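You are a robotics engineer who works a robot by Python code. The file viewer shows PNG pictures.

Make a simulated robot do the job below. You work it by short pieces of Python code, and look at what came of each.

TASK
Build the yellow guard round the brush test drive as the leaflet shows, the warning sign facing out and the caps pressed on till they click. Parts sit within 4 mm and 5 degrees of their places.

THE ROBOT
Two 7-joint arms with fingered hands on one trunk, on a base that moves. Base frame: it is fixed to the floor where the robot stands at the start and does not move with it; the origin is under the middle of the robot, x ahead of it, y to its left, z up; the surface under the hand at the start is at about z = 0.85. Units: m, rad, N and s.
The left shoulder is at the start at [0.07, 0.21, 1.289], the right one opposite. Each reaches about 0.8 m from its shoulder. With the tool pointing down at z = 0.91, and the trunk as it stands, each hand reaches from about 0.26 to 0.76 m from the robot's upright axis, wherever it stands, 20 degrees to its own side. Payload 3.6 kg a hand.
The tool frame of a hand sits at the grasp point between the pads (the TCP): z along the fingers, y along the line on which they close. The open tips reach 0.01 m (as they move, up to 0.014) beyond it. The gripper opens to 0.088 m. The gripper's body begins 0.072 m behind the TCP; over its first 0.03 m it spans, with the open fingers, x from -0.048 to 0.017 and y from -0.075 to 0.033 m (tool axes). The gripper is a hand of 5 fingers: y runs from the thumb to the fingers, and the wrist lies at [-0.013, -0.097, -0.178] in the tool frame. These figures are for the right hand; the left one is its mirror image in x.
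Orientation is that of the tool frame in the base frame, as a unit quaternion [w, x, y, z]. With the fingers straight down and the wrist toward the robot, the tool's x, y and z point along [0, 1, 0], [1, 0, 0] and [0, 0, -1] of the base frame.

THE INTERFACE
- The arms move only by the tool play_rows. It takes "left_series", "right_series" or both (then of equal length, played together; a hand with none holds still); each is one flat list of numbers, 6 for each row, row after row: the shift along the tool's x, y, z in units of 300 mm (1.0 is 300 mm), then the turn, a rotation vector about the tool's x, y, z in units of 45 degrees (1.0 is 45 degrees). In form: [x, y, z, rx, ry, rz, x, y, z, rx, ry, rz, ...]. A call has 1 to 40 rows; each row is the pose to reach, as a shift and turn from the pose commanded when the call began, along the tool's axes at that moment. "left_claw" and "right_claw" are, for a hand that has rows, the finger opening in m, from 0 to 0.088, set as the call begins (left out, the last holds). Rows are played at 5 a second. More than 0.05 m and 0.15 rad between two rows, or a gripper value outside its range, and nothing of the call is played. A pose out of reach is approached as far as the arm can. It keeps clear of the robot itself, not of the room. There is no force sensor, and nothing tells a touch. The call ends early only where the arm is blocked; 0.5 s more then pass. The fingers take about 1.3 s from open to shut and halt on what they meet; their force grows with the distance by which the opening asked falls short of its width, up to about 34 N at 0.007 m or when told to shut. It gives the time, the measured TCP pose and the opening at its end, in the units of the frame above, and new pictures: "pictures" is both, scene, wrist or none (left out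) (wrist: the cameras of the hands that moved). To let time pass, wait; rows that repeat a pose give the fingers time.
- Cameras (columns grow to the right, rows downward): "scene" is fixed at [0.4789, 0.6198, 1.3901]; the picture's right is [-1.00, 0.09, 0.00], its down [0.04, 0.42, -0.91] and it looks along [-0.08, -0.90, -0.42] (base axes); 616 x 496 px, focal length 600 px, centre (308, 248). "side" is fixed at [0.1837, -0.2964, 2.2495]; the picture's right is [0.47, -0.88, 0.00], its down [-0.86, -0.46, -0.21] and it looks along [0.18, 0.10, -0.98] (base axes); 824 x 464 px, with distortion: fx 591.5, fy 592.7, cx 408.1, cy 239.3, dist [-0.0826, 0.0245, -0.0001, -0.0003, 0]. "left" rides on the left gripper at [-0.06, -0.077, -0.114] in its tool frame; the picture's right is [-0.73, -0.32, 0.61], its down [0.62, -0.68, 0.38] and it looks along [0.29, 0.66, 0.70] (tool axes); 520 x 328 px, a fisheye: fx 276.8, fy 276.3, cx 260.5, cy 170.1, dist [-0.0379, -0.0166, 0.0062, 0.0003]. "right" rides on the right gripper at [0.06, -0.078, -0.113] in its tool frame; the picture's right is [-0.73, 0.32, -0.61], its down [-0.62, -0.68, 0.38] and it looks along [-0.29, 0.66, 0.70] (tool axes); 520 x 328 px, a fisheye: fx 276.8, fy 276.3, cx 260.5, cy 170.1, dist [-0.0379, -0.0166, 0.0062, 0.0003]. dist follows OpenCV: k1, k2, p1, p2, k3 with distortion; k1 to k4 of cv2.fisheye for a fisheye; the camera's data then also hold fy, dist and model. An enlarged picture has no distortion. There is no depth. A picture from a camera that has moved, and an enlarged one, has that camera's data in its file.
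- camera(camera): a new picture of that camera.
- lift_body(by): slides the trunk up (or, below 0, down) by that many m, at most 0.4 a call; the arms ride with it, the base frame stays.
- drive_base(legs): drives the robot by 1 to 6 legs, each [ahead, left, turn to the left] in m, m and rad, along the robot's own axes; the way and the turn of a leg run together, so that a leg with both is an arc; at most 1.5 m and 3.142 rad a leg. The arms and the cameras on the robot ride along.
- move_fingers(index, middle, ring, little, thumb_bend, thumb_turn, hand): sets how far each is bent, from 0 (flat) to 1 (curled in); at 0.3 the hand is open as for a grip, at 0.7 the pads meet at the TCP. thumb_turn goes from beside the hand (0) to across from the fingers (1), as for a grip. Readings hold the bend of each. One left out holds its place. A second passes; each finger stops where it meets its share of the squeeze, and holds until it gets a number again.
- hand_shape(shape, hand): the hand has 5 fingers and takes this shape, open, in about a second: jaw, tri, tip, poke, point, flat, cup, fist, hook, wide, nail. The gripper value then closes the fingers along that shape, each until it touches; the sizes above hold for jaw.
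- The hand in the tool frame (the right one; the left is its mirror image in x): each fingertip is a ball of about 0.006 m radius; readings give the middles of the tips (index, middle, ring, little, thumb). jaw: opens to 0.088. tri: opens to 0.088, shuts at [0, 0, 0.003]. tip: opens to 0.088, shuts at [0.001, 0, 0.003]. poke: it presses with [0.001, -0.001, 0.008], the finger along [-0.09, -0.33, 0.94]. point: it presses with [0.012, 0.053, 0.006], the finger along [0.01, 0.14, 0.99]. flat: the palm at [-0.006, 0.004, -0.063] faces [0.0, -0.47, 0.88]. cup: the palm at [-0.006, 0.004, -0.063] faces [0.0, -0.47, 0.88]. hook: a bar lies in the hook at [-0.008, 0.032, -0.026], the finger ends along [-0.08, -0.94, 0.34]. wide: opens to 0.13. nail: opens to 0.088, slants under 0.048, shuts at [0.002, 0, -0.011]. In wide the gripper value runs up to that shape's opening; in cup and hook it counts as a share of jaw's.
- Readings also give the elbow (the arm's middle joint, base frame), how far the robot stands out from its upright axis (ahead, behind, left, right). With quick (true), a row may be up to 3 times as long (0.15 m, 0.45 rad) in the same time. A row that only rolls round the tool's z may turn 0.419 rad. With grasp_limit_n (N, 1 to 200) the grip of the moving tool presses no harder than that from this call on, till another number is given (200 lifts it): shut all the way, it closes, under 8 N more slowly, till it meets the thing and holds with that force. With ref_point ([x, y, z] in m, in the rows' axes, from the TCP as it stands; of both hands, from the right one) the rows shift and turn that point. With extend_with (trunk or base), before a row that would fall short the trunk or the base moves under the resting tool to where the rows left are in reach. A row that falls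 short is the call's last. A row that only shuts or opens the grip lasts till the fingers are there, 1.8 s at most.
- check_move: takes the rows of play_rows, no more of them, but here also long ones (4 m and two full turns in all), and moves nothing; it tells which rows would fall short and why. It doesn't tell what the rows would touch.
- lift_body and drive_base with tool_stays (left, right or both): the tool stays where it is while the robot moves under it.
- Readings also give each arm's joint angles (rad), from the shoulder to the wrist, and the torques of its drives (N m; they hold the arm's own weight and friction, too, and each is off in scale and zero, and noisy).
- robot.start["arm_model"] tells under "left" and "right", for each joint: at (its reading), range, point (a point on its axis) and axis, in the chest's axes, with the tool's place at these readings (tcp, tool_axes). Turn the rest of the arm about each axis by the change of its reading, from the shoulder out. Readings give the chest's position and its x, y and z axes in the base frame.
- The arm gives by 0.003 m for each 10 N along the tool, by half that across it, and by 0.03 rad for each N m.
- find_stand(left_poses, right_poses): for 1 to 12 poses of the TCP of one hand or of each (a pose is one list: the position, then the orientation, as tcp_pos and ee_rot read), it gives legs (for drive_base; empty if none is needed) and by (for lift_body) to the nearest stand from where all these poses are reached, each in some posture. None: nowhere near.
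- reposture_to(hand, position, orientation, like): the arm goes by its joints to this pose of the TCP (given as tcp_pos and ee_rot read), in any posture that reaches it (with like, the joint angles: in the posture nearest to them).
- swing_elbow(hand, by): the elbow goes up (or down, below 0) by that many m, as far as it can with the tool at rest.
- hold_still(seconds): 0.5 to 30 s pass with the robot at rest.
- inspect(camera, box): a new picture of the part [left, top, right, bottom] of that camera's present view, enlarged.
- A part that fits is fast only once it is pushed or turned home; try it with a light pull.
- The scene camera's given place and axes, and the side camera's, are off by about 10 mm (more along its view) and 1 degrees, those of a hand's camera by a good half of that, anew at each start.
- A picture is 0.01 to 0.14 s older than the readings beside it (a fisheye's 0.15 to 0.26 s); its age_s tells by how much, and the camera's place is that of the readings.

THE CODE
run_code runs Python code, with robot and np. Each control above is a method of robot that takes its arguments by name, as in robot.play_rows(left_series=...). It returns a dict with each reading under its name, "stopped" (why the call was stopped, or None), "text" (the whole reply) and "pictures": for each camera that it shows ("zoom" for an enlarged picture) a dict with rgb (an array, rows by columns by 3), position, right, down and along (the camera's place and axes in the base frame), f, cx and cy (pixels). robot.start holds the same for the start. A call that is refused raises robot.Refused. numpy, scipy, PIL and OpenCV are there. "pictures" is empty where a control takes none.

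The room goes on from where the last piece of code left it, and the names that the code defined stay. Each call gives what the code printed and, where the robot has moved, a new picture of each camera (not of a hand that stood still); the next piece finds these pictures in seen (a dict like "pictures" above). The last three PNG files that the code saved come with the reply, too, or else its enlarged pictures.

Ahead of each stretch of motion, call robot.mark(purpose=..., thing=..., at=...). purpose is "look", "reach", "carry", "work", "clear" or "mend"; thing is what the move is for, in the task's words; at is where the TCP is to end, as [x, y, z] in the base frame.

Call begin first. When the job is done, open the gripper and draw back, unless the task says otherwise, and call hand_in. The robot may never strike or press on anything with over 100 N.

Request:
begin()

```text
The code runs in /workdir/runs/start0.
clock: 0.0
left_tcp_pos: [0.4735, -0.0121, 1.1864]
left_ee_rot: [-0.001, 0.707, 0.708, -0.001]
left_finger_gap: 0.0876
left_shape: jaw
left_bend: [0.3, 0.3, 0.3, 0.3, 0.3, 0.97]
left_fingertips: [[-0.005, 0.0492, 0.0013], [0.0093, 0.0501, 0.0036], [0.0236, 0.05, 0.0005], [0.0362, 0.0484, -0.0154], [0.0005, -0.0498, 0.0008]]
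left_joint angles: [2.07, 0.342, -1.833, 1.983, 1.316, -1.346, 1.689]
left_joint torques: [9.79, 0.73, 4.96, -2.38, -0.3, -0.16, 0.21]
left_elbow: [0.3321, 0.2893, 1.4266]
right_tcp_pos: [0.3328, -0.4621, 1.2332]
right_ee_rot: [-0.002, 0.707, 0.708, 0.0]
right_finger_gap: 0.0875
right_shape: jaw
right_bend: [0.3, 0.3, 0.3, 0.3, 0.3, 0.97]
right_fingertips: [[0.0054, 0.0496, 0.002], [-0.0091, 0.0496, 0.003], [-0.0229, 0.0497, -0.0009], [-0.036, 0.0487, -0.0162], [-0.0002, -0.0498, 0.0016]]
right_joint angles: [1.091, 2.166, -0.876, 2.164, 1.871, -1.012, 0.127]
right_joint torques: [0.36, 4.3, 8.24, -2.75, 0.11, 0.7, 0.01]
right_elbow: [-0.0547, -0.4762, 1.3754]
trunk travel left (down, up): [-0.825, 0.115]
robot x, y, heading: [-0.0012, -0.0024, -0.003]
stands out: [0.538, 0.267, 0.346, 0.552]
chest position: [0.0021, -0.0016, 1.2893]
chest axes: [[1.0, 0.0, -0.0016], [0.0, 1.0, 0.0015], [0.0016, -0.0015, 1.0]]
at 0 s; pictures: scene, right, left, side
```

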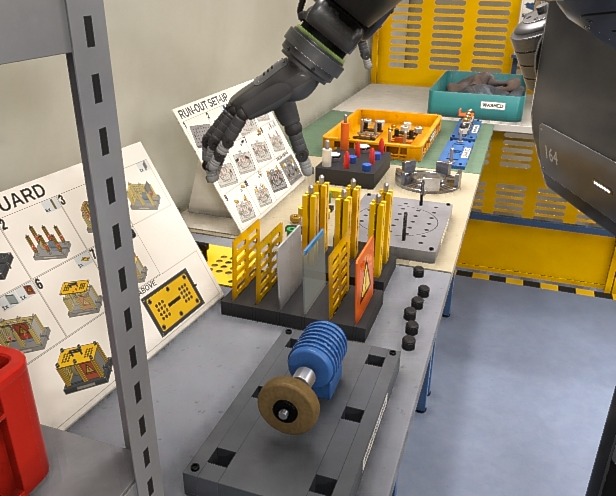

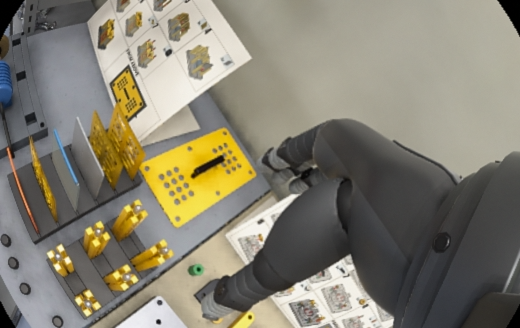

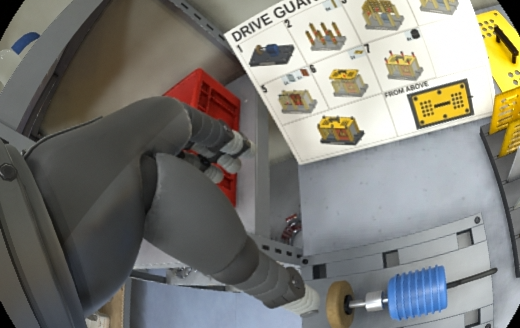

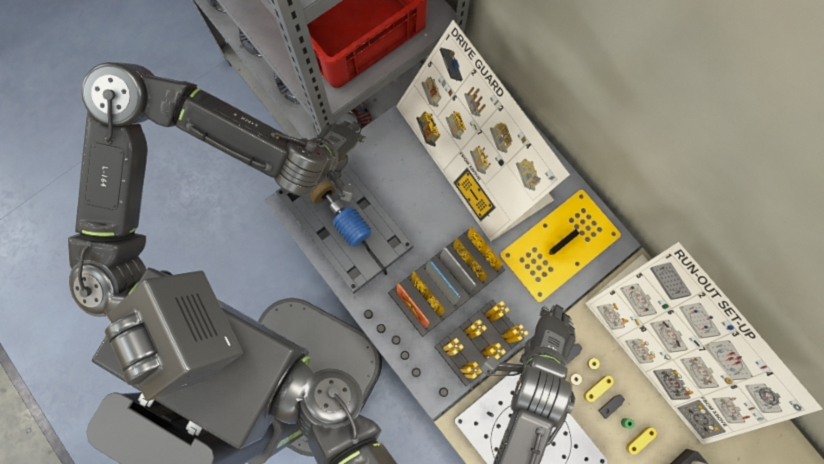

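```python
from PIL import Image
import cv2
print(robot.start.keys())
for k,v in robot.start['pictures'].items():
    print(k,{a:b for a,b in v.items() if a!='rgb'})
def zoom(cam,box,name):
    r=robot.inspect(camera=cam,box=box)
    p=r['pictures']['zoom']
    Image.fromarray(p['rgb']).save(name)
    print(name,p['rgb'].shape,{a:b for a,b in p.items() if a!='rgb'})
    return p
z1=zoom('left',[220,0,500,170],'a1.png')
z2=zoom('side',[390,10,580,250],'a2.png')
z3=zoom('scene',[0,130,230,430],'a3.png')
print(robot.start['arm_model'])
```

```text
dict_keys(['stopped', 'text', 'clock', 'left_tcp_pos', 'left_ee_rot', 'left_finger_gap', 'left_shape', 'left_bend', 'left_fingertips', 'left_joint angles', 'left_joint torques', 'left_elbow', 'right_tcp_pos', 'right_ee_rot', 'right_finger_gap', 'right_shape', 'right_bend', 'right_fingertips', 'right_joint angles', 'right_joint torques', 'right_elbow', 'trunk travel left (down, up)', 'robot x, y, heading', 'stands out', 'chest position', 'chest axes', 'pictures', 'arm_model'])
scene {'position': array([0.4789, 0.6198, 1.3901]), 'right': array([-0.9959,  0.09  ,  0.    ]), 'down': array([ 0.0381,  0.4218, -0.9059]), 'along': array([-0.0816, -0.9022, -0.4235]), 'f': 600.3, 'cx': 308.0, 'cy': 248.0, 'age_s': 0.044}
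right {'position': array([ 0.2538, -0.4015,  1.3453]), 'right': array([ 0.3249, -0.7253,  0.6069]), 'down': array([-0.68  , -0.6251, -0.3832]), 'along': array([ 0.6573, -0.2881, -0.6964]), 'f': 276.8, 'cx': 260.5, 'cy': 170.1, 'fy': 276.3, 'dist': array([-0.0379, -0.0166,  0.0062,  0.0003]), 'model': 'fisheye', 'age_s': 0.197}
left {'position': array([ 0.3957, -0.0728,  1.3004]), 'right': array([-0.324 , -0.727 , -0.6055]), 'down': array([-0.6835,  0.6224, -0.3815]), 'along': array([ 0.6542,  0.2902, -0.6984]), 'f': 276.8, 'cx': 260.5, 'cy': 170.1, 'fy': 276.3, 'dist': array([-0.0379, -0.0166,  0.0062,  0.0003]), 'model': 'fisheye', 'age_s': 0.163}
side {'position': array([ 0.1837, -0.2964,  2.2495]), 'right': array([ 0.4687, -0.8834,  0.    ]), 'down': array([-0.864 , -0.4584, -0.2084]), 'along': array([ 0.1841,  0.0977, -0.978 ]), 'f': 591.5, 'cx': 408.1, 'cy': 239.3, 'fy': 592.7, 'dist': array([-0.0826,  0.0245, -0.0001, -0.0003,  0.    ]), 'model': 'radial', 'age_s': 0.023}
a1.png (520, 520, 3) {'position': array([ 0.3957, -0.0728,  1.3004]), 'right': array([-0.324 , -0.727 , -0.6055]), 'down': array([-0.6835,  0.6224, -0.3815]), 'along': array([ 0.6542,  0.2902, -0.6984]), 'f': 224.3, 'cx': 38.7, 'cy': 480.9, 'age_s': 0.163}
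a2.png (460, 824, 3) {'position': array([ 0.1837, -0.2964,  2.2495]), 'right': array([ 0.4687, -0.8834,  0.    ]), 'down': array([-0.864 , -0.4584, -0.2084]), 'along': array([ 0.1841,  0.0977, -0.978 ]), 'f': 1115.2, 'cx': 263.9, 'cy': 439.5, 'age_s': 0.023}
a3.png (496, 616, 3) {'position': array([0.4789, 0.6198, 1.3901]), 'right': array([-0.9959,  0.09  ,  0.    ]), 'down': array([ 0.0381,  0.4218, -0.9059]), 'along': array([-0.0816, -0.9022, -0.4235]), 'f': 992.4, 'cx': 509.2, 'cy': 195.1, 'age_s': 0.044}
{'left': {'at': [2.07048, 0.34156, -1.83242, 1.98217, 1.31528, -1.34547, 1.69], 'range': [[-1.15192, 2.96706], [-0.40143, 2.56563], [-2.56563, 2.56563], [0.03491, 2.51327], [-2.86234, 2.86234], [-1.41372, 1.41372], [-3.00197, 3.00197]], 'point': [[0.0679, 0.1442, 0.0], [0.0679, 0.2122, -0.0001], [0.1439, 0.2431, 0.0416], [0.3332, 0.2886, 0.1367], [0.3641, 0.1967, 0.1251], [0.3727, 0.0049, 0.0765], [0.4059, 0.0049, 0.0326]], 'axis': [[0.0, -1.0, 0.0015], [-0.4805, 0.0013, 0.877], [-0.8263, -0.3356, -0.4523], [0.3882, 0.2425, -0.8891], [-0.0436, 0.9685, 0.2451], [-0.7926, 0.1158, -0.5987], [-0.6026, 0.0015, 0.798]], 'slides': [False, False, False, False, False, False, False], 'tcp': [0.4698, -0.0081, -0.1012], 'tool_axes': [[-0.0016, 1.0, -0.0031], [1.0, 0.0017, 0.001], [0.001, -0.0031, -1.0]]}, 'right': {'at': [1.09101, 2.16508, -0.87563, 2.16473, 1.87152, -1.01177, 0.12723], 'range': [[-1.15192, 2.96706], [-0.40143, 2.56563], [-2.56563, 2.56563], [0.03491, 2.51327], [-2.86234, 2.86234], [-1.41372, 1.41372], [-3.00197, 3.00197]], 'point': [[0.0679, -0.1405, 0.0005], [0.0679, -0.2084, 0.0006], [0.0221, -0.2846, 0.0244], [-0.0596, -0.475, 0.088], [0.0347, -0.4919, 0.1066], [0.2309, -0.4707, 0.1233], [0.2641, -0.4708, 0.0795]], 'axis': [[0.0, -1.0, 0.0015], [-0.4601, -0.0013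, -0.8879], [-0.4972, -0.8282, 0.2588], [-0.1178, 0.36, 0.9255], [0.9906, 0.1074, 0.0844], [0.1008, -0.9918, 0.0786], [0.6035, -0.0019, -0.7974]], 'slides': [False, False, False, False, False, False, False], 'tcp': [0.3281, -0.4585, -0.0543], 'tool_axes': [[0.0004, 1.0, -0.002], [1.0, -0.0004, 0.0021], [0.0021, -0.002, -1.0]]}}
at 0 s; pictures: a1.png, a2.png, a3.png
```

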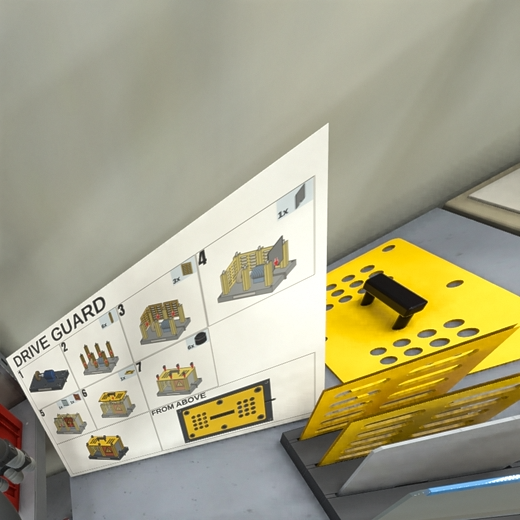

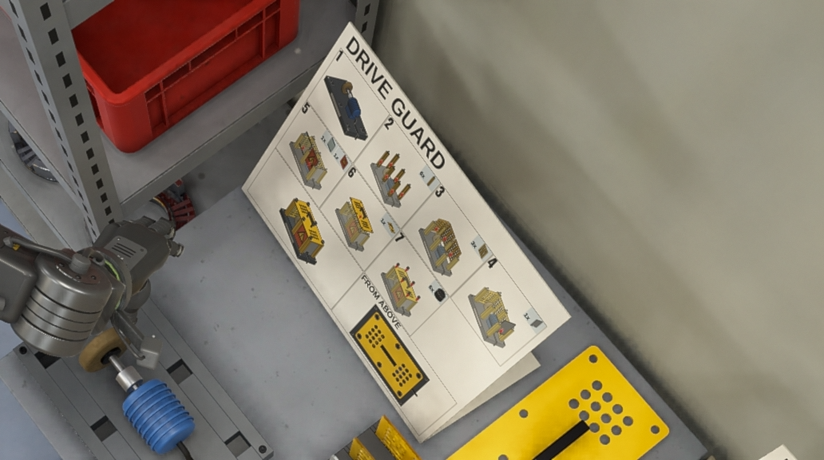

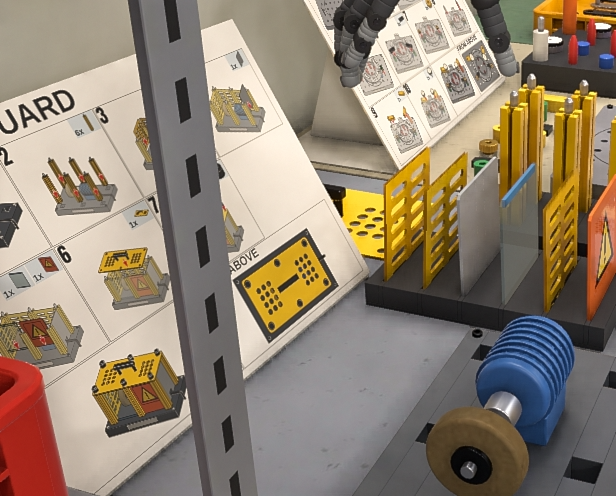

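```python
z1=zoom('left',[245,25,305,75],'a1.png')
z2=zoom('left',[295,10,360,60],'a2.png')
z3=zoom('left',[345,0,415,40],'a3.png')
```

```text
a1.png (520, 520, 3) {'position': array([ 0.3957, -0.0728,  1.3004]), 'right': array([-0.324 , -0.727 , -0.6055]), 'down': array([-0.6835,  0.6224, -0.3815]), 'along': array([ 0.6542,  0.2902, -0.6984]), 'f': 1939.9, 'cx': 144.3, 'cy': 1186.3, 'age_s': 0.163}
a2.png (520, 520, 3) {'position': array([ 0.3957, -0.0728,  1.3004]), 'right': array([-0.324 , -0.727 , -0.6055]), 'down': array([-0.6835,  0.6224, -0.3815]), 'along': array([ 0.6542,  0.2902, -0.6984]), 'f': 1688.9, 'cx': -225.3, 'cy': 1220.9, 'age_s': 0.163}
a3.png (520, 520, 3) {'position': array([ 0.3957, -0.0728,  1.3004]), 'right': array([-0.324 , -0.727 , -0.6055]), 'down': array([-0.6835,  0.6224, -0.3815]), 'along': array([ 0.6542,  0.2902, -0.6984]), 'f': 1198.7, 'cx': -417.0, 'cy': 1097.9, 'age_s': 0.163}
at 0 s; pictures: a1.png, a2.png, a3.png
```

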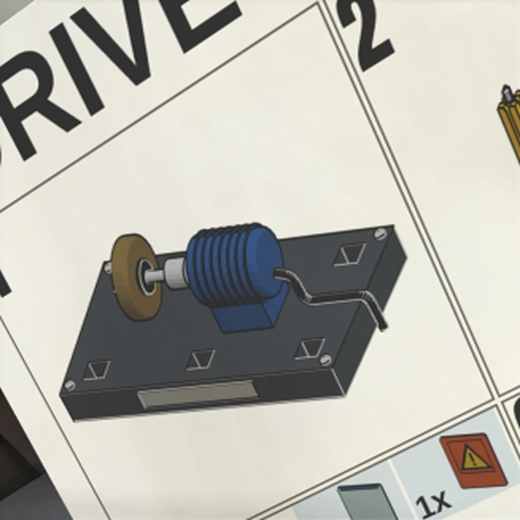

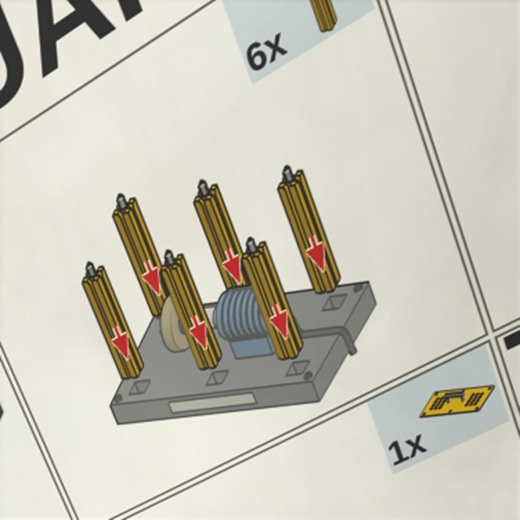

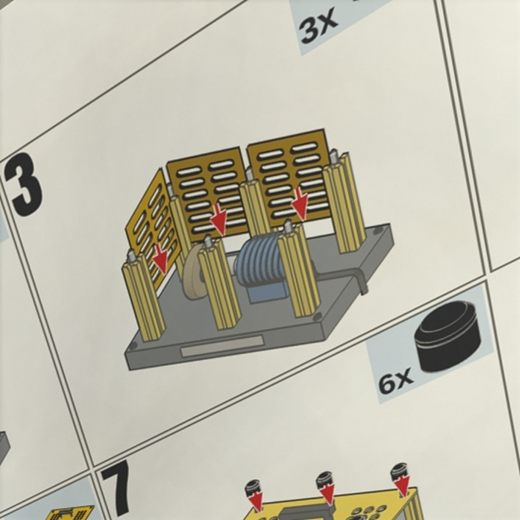

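```python
z1=zoom('left',[405,0,465,25],'a1.png')
z2=zoom('left',[265,65,325,120],'a2.png')
z3=zoom('left',[310,105,370,155],'a3.png')
```

```text
a1.png (520, 520, 3) {'position': array([ 0.3957, -0.0728,  1.3004]), 'right': array([-0.324 , -0.727 , -0.6055]), 'down': array([-0.6835,  0.6224, -0.3815]), 'along': array([ 0.6542,  0.2902, -0.6984]), 'f': 933.9, 'cx': -626.3, 'cy': 1052.4, 'age_s': 0.163}
a2.png (520, 520, 3) {'position': array([ 0.3957, -0.0728,  1.3004]), 'right': array([-0.324 , -0.727 , -0.6055]), 'down': array([-0.6835,  0.6224, -0.3815]), 'along': array([ 0.6542,  0.2902, -0.6984]), 'f': 1939.9, 'cx': -0.7, 'cy': 837.0, 'age_s': 0.163}
a3.png (520, 520, 3) {'position': array([ 0.3957, -0.0728,  1.3004]), 'right': array([-0.324 , -0.727 , -0.6055]), 'down': array([-0.6835,  0.6224, -0.3815]), 'along': array([ 0.6542,  0.2902, -0.6984]), 'f': 1939.9, 'cx': -333.2, 'cy': 562.3, 'age_s': 0.163}
at 0 s; pictures: a1.png, a2.png, a3.png
```

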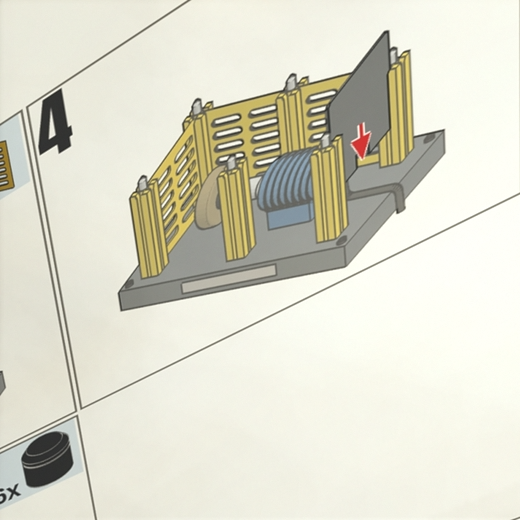

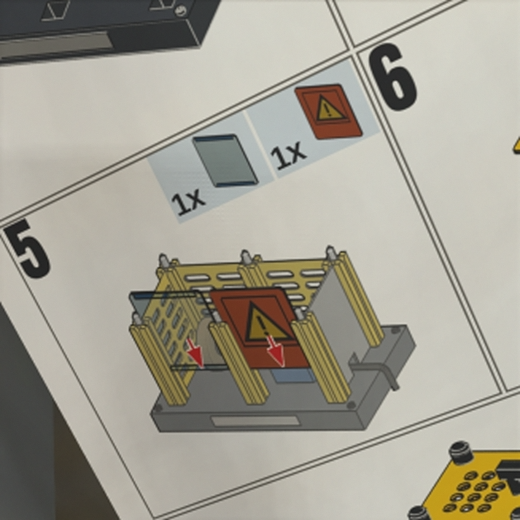

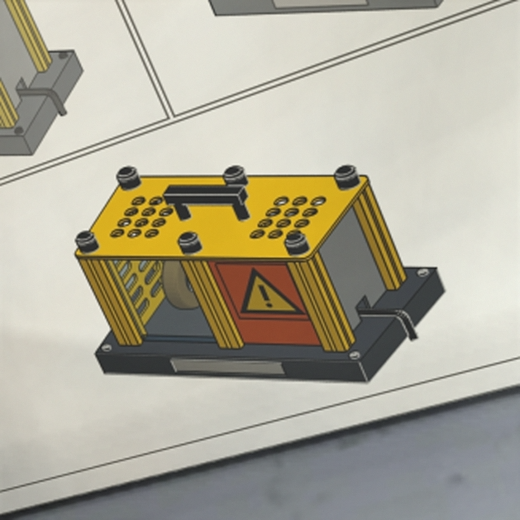

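```python
z1=zoom('left',[320,50,380,105],'a1.png')
z2=zoom('left',[375,30,440,85],'a2.png')
z3=zoom('left',[395,75,485,140],'a3.png')
```

```text
a1.png (520, 520, 3) {'position': array([ 0.3957, -0.0728,  1.3004]), 'right': array([-0.324 , -0.727 , -0.6055]), 'down': array([-0.6835,  0.6224, -0.3815]), 'along': array([ 0.6542,  0.2902, -0.6984]), 'f': 1835.4, 'cx': -410.1, 'cy': 952.7, 'age_s': 0.163}
a2.png (520, 520, 3) {'position': array([ 0.3957, -0.0728,  1.3004]), 'right': array([-0.324 , -0.727 , -0.6055]), 'down': array([-0.6835,  0.6224, -0.3815]), 'along': array([ 0.6542,  0.2902, -0.6984]), 'f': 1183.9, 'cx': -545.8, 'cy': 879.7, 'age_s': 0.163}
a3.png (520, 520, 3) {'position': array([ 0.3957, -0.0728,  1.3004]), 'right': array([-0.324 , -0.727 , -0.6055]), 'down': array([-0.6835,  0.6224, -0.3815]), 'along': array([ 0.6542,  0.2902, -0.6984]), 'f': 780.8, 'cx': -419.6, 'cy': 506.1, 'age_s': 0.163}
at 0 s; pictures: a1.png, a2.png, a3.png
```

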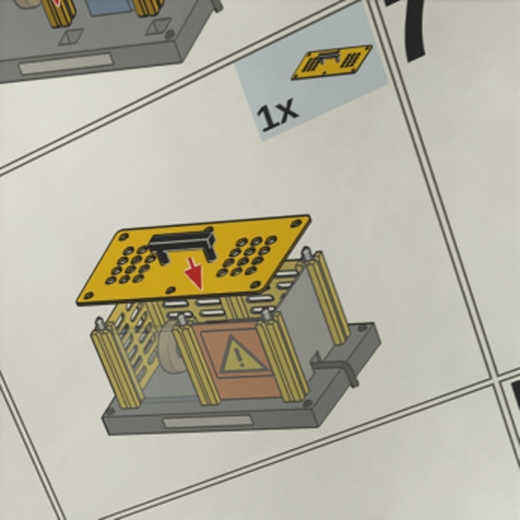

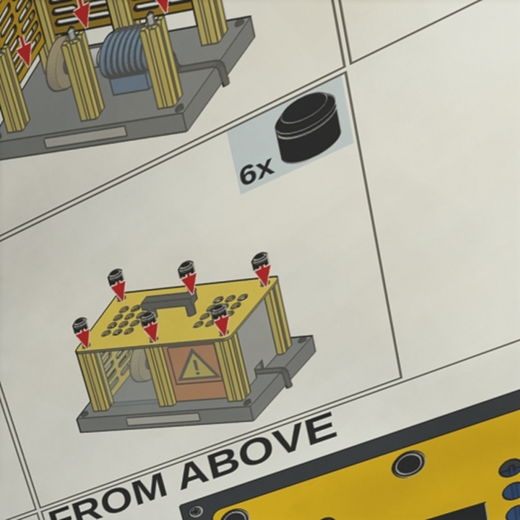

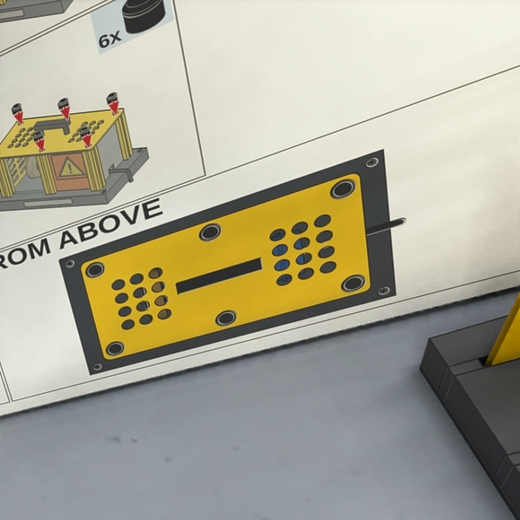

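```python
s1=zoom('side',[270,160,430,300],'a1.png')
s2=zoom('side',[380,215,520,335],'a2.png')
s3=zoom('side',[350,290,550,410],'a3.png')
```

```text
a1.png (460, 824, 3) {'position': array([ 0.1837, -0.2964,  2.2495]), 'right': array([ 0.4687, -0.8834,  0.    ]), 'down': array([-0.864 , -0.4584, -0.2084]), 'along': array([ 0.1841,  0.0977, -0.978 ]), 'f': 1936.7, 'cx': 603.4, 'cy': 260.5, 'age_s': 0.023}
a2.png (460, 824, 3) {'position': array([ 0.1837, -0.2964,  2.2495]), 'right': array([ 0.4687, -0.8834,  0.    ]), 'down': array([-0.864 , -0.4584, -0.2084]), 'along': array([ 0.1841,  0.0977, -0.978 ]), 'f': 2260.4, 'cx': 250.8, 'cy': 92.8, 'age_s': 0.023}
a3.png (460, 824, 3) {'position': array([ 0.1837, -0.2964,  2.2495]), 'right': array([ 0.4687, -0.8834,  0.    ]), 'down': array([-0.864 , -0.4584, -0.2084]), 'along': array([ 0.1841,  0.0977, -0.978 ]), 'f': 2234.5, 'cx': 251.2, 'cy': -191.4, 'age_s': 0.023}
at 0 s; pictures: a1.png, a2.png, a3.png
```

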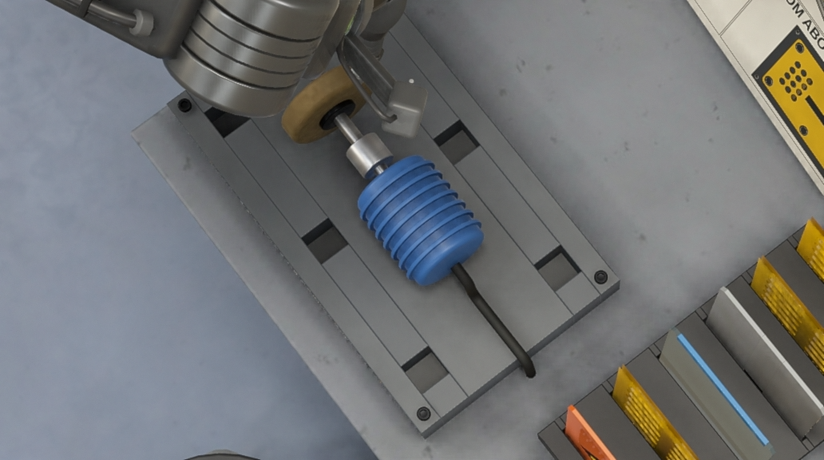

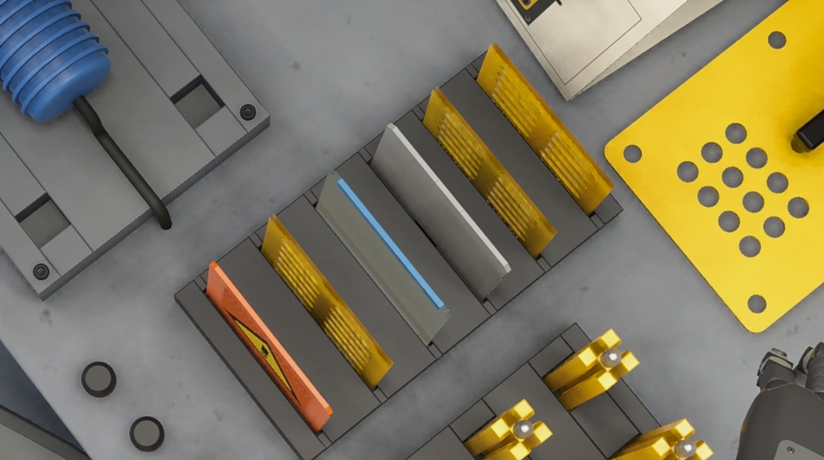

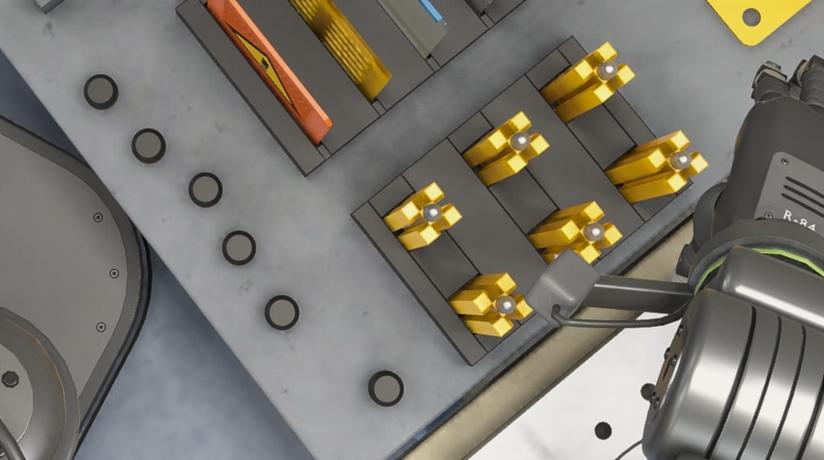

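```python
c1=zoom('scene',[180,300,420,496],'a1.png')
c2=zoom('scene',[215,200,395,345],'a2.png')
c3=zoom('scene',[290,160,440,290],'a3.png')
```

```text
a1.png (496, 616, 3) {'position': array([0.4789, 0.6198, 1.3901]), 'right': array([-0.9959,  0.09  ,  0.    ]), 'down': array([ 0.0381,  0.4218, -0.9059]), 'along': array([-0.0816, -0.9022, -0.4235]), 'f': 1519.0, 'cx': 328.2, 'cy': -131.6, 'age_s': 0.044}
a2.png (496, 616, 3) {'position': array([0.4789, 0.6198, 1.3901]), 'right': array([-0.9959,  0.09  ,  0.    ]), 'down': array([ 0.0381,  0.4218, -0.9059]), 'along': array([-0.0816, -0.9022, -0.4235]), 'f': 2053.3, 'cx': 318.3, 'cy': 164.2, 'age_s': 0.044}
a3.png (496, 616, 3) {'position': array([0.4789, 0.6198, 1.3901]), 'right': array([-0.9959,  0.09  ,  0.    ]), 'down': array([ 0.0381,  0.4218, -0.9059]), 'along': array([-0.0816, -0.9022, -0.4235]), 'f': 2290.2, 'cx': 90.5, 'cy': 335.8, 'age_s': 0.044}
at 0 s; pictures: a1.png, a2.png, a3.png
```

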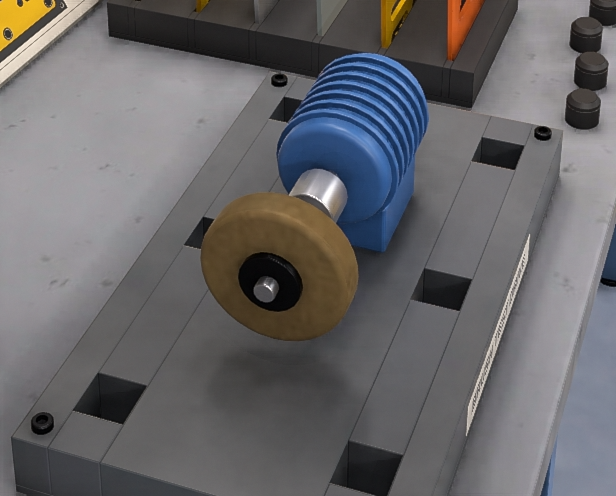

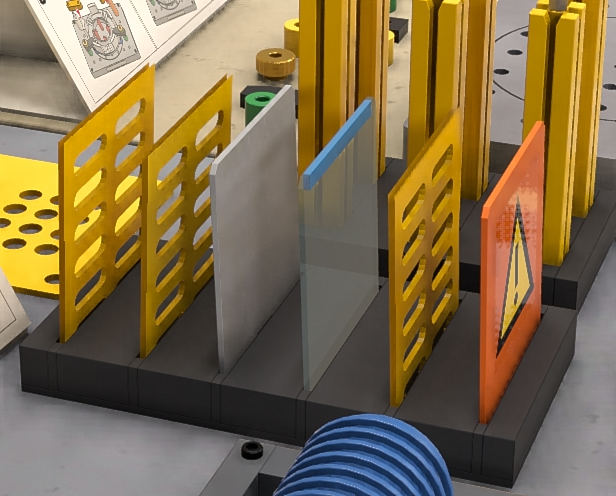

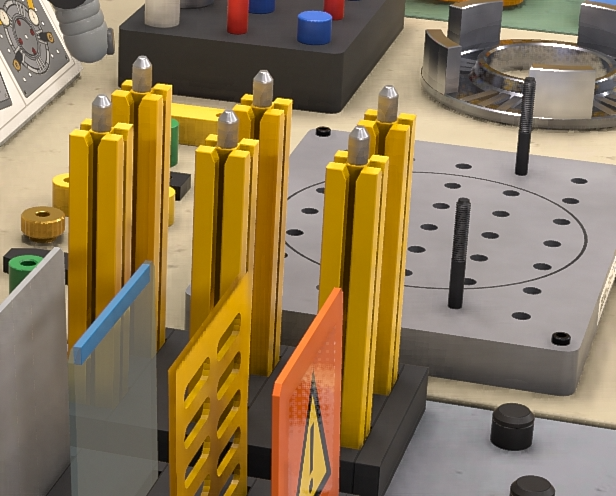

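```python
l1=zoom('left',[300,200,520,328],'a1.png')
r1=zoom('right',[0,90,160,250],'a2.png')
r2=zoom('right',[0,185,190,328],'a3.png')
```

```text
a1.png (520, 520, 3) {'position': array([ 0.3957, -0.0728,  1.3004]), 'right': array([-0.324 , -0.727 , -0.6055]), 'down': array([-0.6835,  0.6224, -0.3815]), 'along': array([ 0.6542,  0.2902, -0.6984]), 'f': 255.5, 'cx': -28.2, 'cy': -28.2, 'age_s': 0.163}
a2.png (520, 520, 3) {'position': array([ 0.2538, -0.4015,  1.3453]), 'right': array([ 0.3249, -0.7253,  0.6069]), 'down': array([-0.68  , -0.6251, -0.3832]), 'along': array([ 0.6573, -0.2881, -0.6964]), 'f': 418.9, 'cx': 679.9, 'cy': 260.1, 'age_s': 0.197}
a3.png (520, 520, 3) {'position': array([ 0.2538, -0.4015,  1.3453]), 'right': array([ 0.3249, -0.7253,  0.6069]), 'down': array([-0.68  , -0.6251, -0.3832]), 'along': array([ 0.6573, -0.2881, -0.6964]), 'f': 248.8, 'cx': 533.5, 'cy': -13.9, 'age_s': 0.197}
at 0 s; pictures: a1.png, a2.png, a3.png
```

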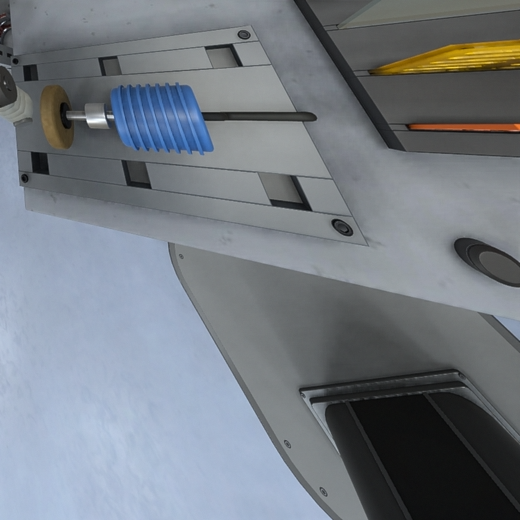

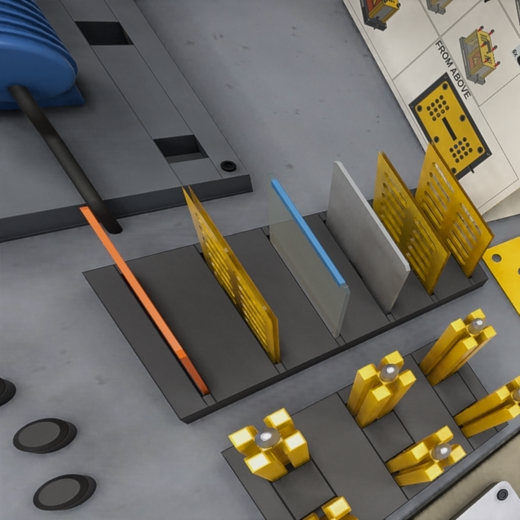

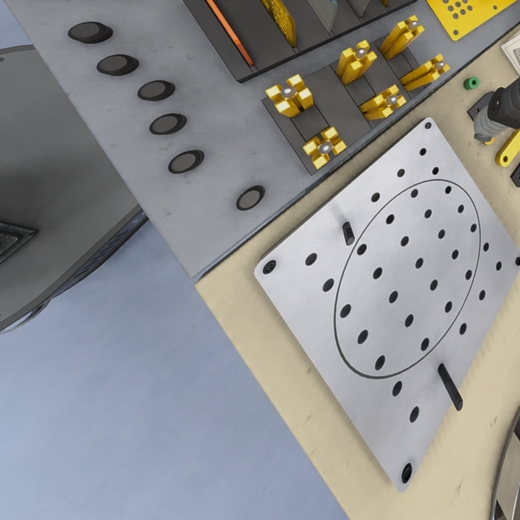

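```python
lib = r'''
import numpy as np, cv2, pickle
from PIL import Image, ImageDraw
from scipy.spatial.transform import Rotation as Rot
from scipy.optimize import least_squares
def camR(p):
    R=np.array([p['right'],p['down'],p['along']],float).T
    u,s,vt=np.linalg.svd(R); return u@vt
CORR={k:np.zeros(6) for k in ['scene','side','left','right']}
def campose(p,corr=None):
    R=camR(p); t=np.array(p['position'],float)
    c=(CORR if corr is None else corr)[p['cam']]
    return R@Rot.from_rotvec(c[3:]).as_matrix(), t+R@c[:3]
def proj(p,P,corr=None):
    R,t=campose(p,corr)
    X=(np.atleast_2d(P)-t)@R
    x=X[:,0]/X[:,2]; y=X[:,1]/X[:,2]
    m=p.get('model')
    if m=='fisheye':
        r=np.hypot(X[:,0],X[:,1]); th=np.arctan2(r,X[:,2]); k=p['dist']
        td=th*(1+k[0]*th**2+k[1]*th**4+k[2]*th**6+k[3]*th**8)
        x=X[:,0]/np.maximum(r,1e-9)*td; y=X[:,1]/np.maximum(r,1e-9)*td
    elif m=='radial':
        k=p['dist']; r2=x*x+y*y; d=1+k[0]*r2+k[1]*r2*r2+k[4]*r2**3
        x,y=x*d+2*k[2]*x*y+k[3]*(r2+2*x*x), y*d+k[2]*(r2+2*y*y)+2*k[3]*x*y
    uv=np.stack([p['f']*x+p['cx'],p.get('fy',p['f'])*y+p['cy']],1)
    return uv if np.ndim(P)==2 else uv[0]
def ray(p,uv,corr=None):
    R,t=campose(p,corr)
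    x=(uv[0]-p['cx'])/p['f']; y=(uv[1]-p['cy'])/p.get('fy',p['f'])
    m=p.get('model')
    if m=='fisheye':
        td=np.hypot(x,y); th=td; k=p['dist']
        for i in range(20): th=td/(1+k[0]*th**2+k[1]*th**4+k[2]*th**6+k[3]*th**8)
        d=np.array([x/td*np.sin(th),y/td*np.sin(th),np.cos(th)])
    elif m=='radial':
        K=np.eye(3); q=cv2.undistortPoints(np.array([[[x,y]]],float),K,np.array(p['dist'],float))[0,0]
        d=np.array([q[0],q[1],1])
    else: d=np.array([x,y,1.])
    d=R@d; return t,d/np.linalg.norm(d)
def onz(p,uv,z,corr=None):
    t,d=ray(p,uv,corr); return t+d*(z-t[2])/d[2]
def tri(obs,corr=None):
    A=np.zeros((3,3)); b=np.zeros(3); rs=[ray(p,uv,corr) for p,uv in obs]
    for t,d in rs:
        M=np.eye(3)-np.outer(d,d); A+=M; b+=M@t
    X=np.linalg.solve(A,b)
    return X,[float(np.linalg.norm(np.cross(X-t,d))) for t,d in rs]
'''
open('/workdir/lib.py','w').write(lib); exec(lib)
np.set_printoptions(precision=4,suppress=True,linewidth=150)
PIC={}
RAW={}
for k,v in robot.start['pictures'].items():
    v=dict(v); v['cam']=k; RAW[k]=v; PIC['start_'+k]=v
def zoom(cam,box,name,save=True):
    r=robot.inspect(camera=cam,box=[int(round(b)) for b in box])
    p=dict(r['pictures']['zoom']); p['cam']=cam
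    p['rd']={k:r[k] for k in r if k not in('pictures','text')}
    PIC[name]=p
    if save: Image.fromarray(p['rgb']).save(name+'.png')
    return p
for n,p,c in [('s1',s1,'side'),('s2',s2,'side'),('s3',s3,'side'),('c1',c1,'scene'),('c2',c2,'scene'),('c3',c3,'scene'),('l1',l1,'left'),('r1',r1,'right'),('r2',r2,'right')]:
    p['cam']=c; PIC[n]=p
def T(*a):
    obs=[(PIC[a[i]],a[i+1]) for i in range(0,len(a),2)]
    X,e=tri(obs); print(X,np.round(np.array(e)*1000,1)); return X
T('s1',(601,277),'c1',(279,78),'l1',(244,35),'r1',(228,166))
T('s1',(423,413),'c1',(543,131),'l1',(342,227))
T('s1',(184,104),'l1',(24,178))
T('s3',(432,212),'c3',(360,127),'r1',(267,437))
T('s3',(608,70),'c3',(101,96),'r1',(478,324))
T('s3',(682,160),'c3',(141,57),'r2',(437,65))
T('s3',(100,91),'c1',(583,98),'l1',(497,263),'r2',(85,32))
T('s2',(213,263),'c2',(485,206),'r1',(83,208))
print(robot.inspect(camera='side',box=[0,0,100,100]).keys())
```

```text
[ 0.4323 -0.1668  0.8784] [3.8 6.  5.3 8.4]
[ 0.2867 -0.1009  0.8778] [4.3 1.7 2.9]
[0.4072 0.1775 0.8577] [3.2 3.2]
[ 0.2641 -0.3653  1.0287] [1.4 0.6 0.9]
[ 0.3767 -0.4135  1.0297] [1.3 4.  3.5]
[ 0.3515 -0.4674  1.0306] [3.6 4.  5.5]
[ 0.2447 -0.1629  0.8562] [4.6 3.2 4.  5.1]
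[ 0.3255 -0.1998  0.9793] [3.1 4.1 4.6]
dict_keys(['stopped', 'text', '4.28 times; it has an f, cx and cy of its own', 'pictures'])
at 0 s; pictures: 023_zoom.png
```

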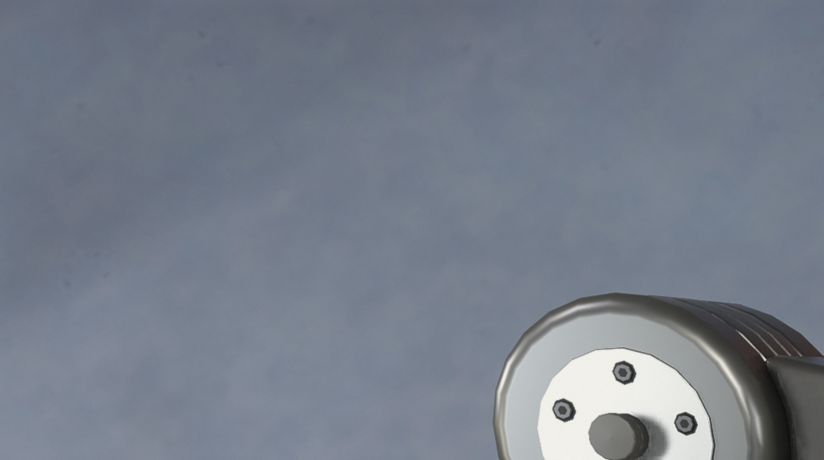

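```python
def zat(cam,P,name,mag=6,save=True):
    p=RAW[cam]; uv=proj(p,np.array(P,float))
    H,W=p['rgb'].shape[:2]
    if cam in('left','right'): w=h=W/mag/2
    else: w=W/mag/2; h=H/mag/2
    u=np.clip(uv[0],w,W-w); v=np.clip(uv[1],h,H-h)
    return zoom(cam,[u-w,v-h,u+w,v+h],name,save)
a=zat('scene',[0.27,-0.37,1.0],'a1')
b=zat('side',[0.30,-0.40,1.0],'a2')
c=zoom('right',[40,235,110,320],'a3')
print(a['f'],b['f'],c['f'])
```

```text
3587.0 3483.1 745.6
at 0 s; pictures: a1.png, a2.png, a3.png
```

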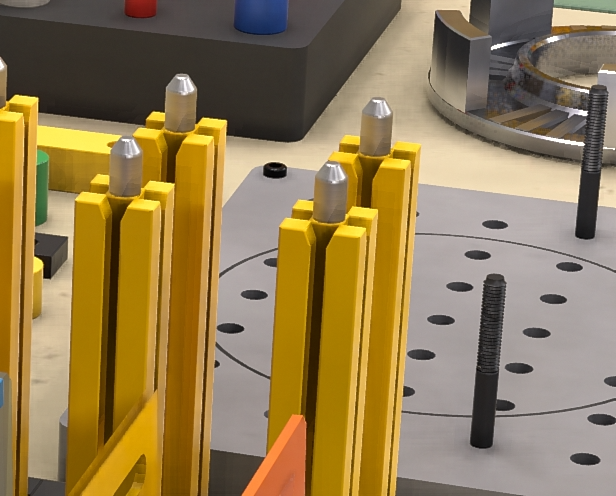

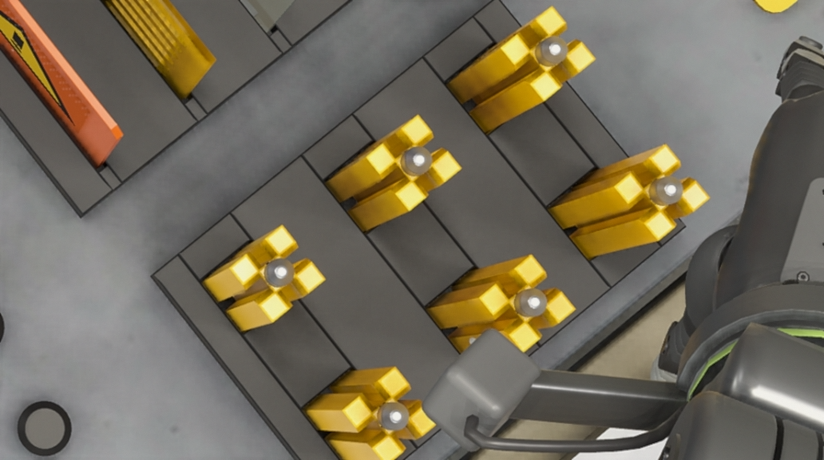

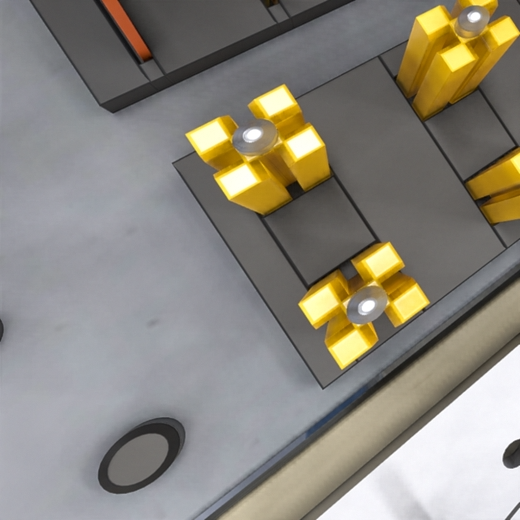

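```python
a=zoom('scene',[190,85,325,195],'a1')
b=zoom('right',[245,125,335,205],'a2')
c=zoom('right',[180,260,260,328],'a3')
def quat2R(q): return Rot.from_quat([q[1],q[2],q[3],q[0]]).as_matrix()
st=robot.start
Rr=quat2R(st['right_ee_rot']); tr=np.array(st['right_tcp_pos'])
tips=np.array(st['right_fingertips'])@Rr.T+tr
for n in ['a1','a2','a3']:
    im=Image.fromarray(PIC[n]['rgb']); d=ImageDraw.Draw(im)
    for P in tips:
        u,v=proj(PIC[n],P); R_,t_=campose(PIC[n]); r=0.006*PIC[n]['f']/((P-t_)@R_[:,2])
        d.ellipse([u-r,v-r,u+r,v+r],outline='red')
    im.save(n+'.png')
```

```text
at 0 s; pictures: a1.png, a2.png, a3.png
```

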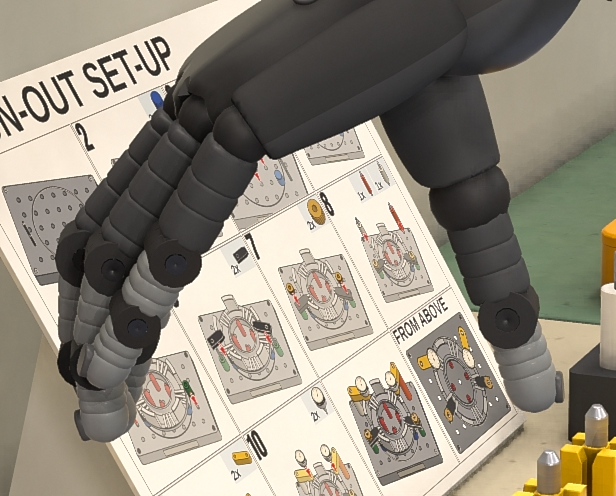

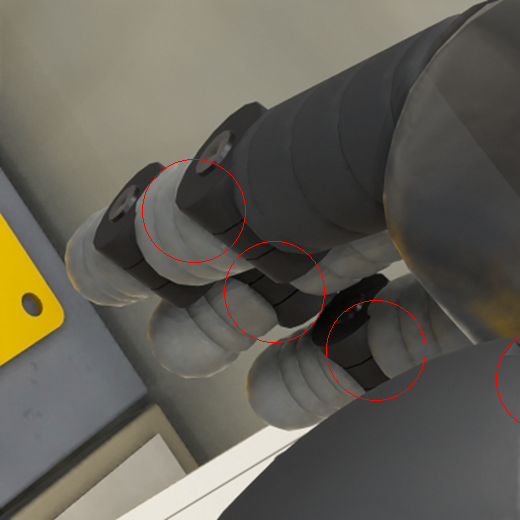

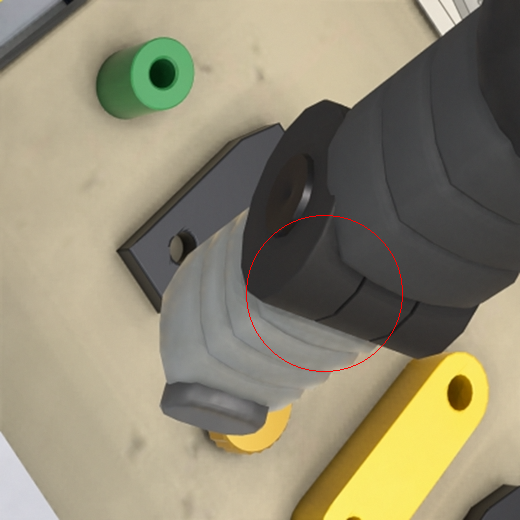

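```python
PIC['tipsL_scene']=PIC['a1']; PIC['tipsR_f']=PIC['a2']; PIC['tipsR_t']=PIC['a3']
Rl=quat2R(st['left_ee_rot']); tl=np.array(st['left_tcp_pos'])
tipsL=np.array(st['left_fingertips'])@Rl.T+tl; tipsR=tips
a=zoom('left',[185,115,275,195],'tipsL_f')
b=zoom('left',[260,260,340,328],'tipsL_t')
def circ(name,Ps,rad=0.006,out=None,im=None):
    p=PIC[name]
    im=Image.fromarray(p['rgb']) if im is None else im; d=ImageDraw.Draw(im)
    R_,t_=campose(p)
    for P in Ps:
        w=(P-t_)/np.linalg.norm(P-t_); e1=np.cross(w,[0.3,0.2,1]); e1/=np.linalg.norm(e1); e2=np.cross(w,e1)
        an=np.linspace(0,2*np.pi,40)
        uv=proj(p,P+rad*(np.outer(np.cos(an),e1)+np.outer(np.sin(an),e2)))
        d.line([tuple(x) for x in uv],fill='red')
    im.save((out or name)+'.png')
circ('tipsL_f',tipsL);circ('tipsL_t',tipsL);circ('tipsL_scene',tipsL)
```

```text
at 0 s; pictures: tipsL_f.png, tipsL_t.png, tipsL_scene.png
```

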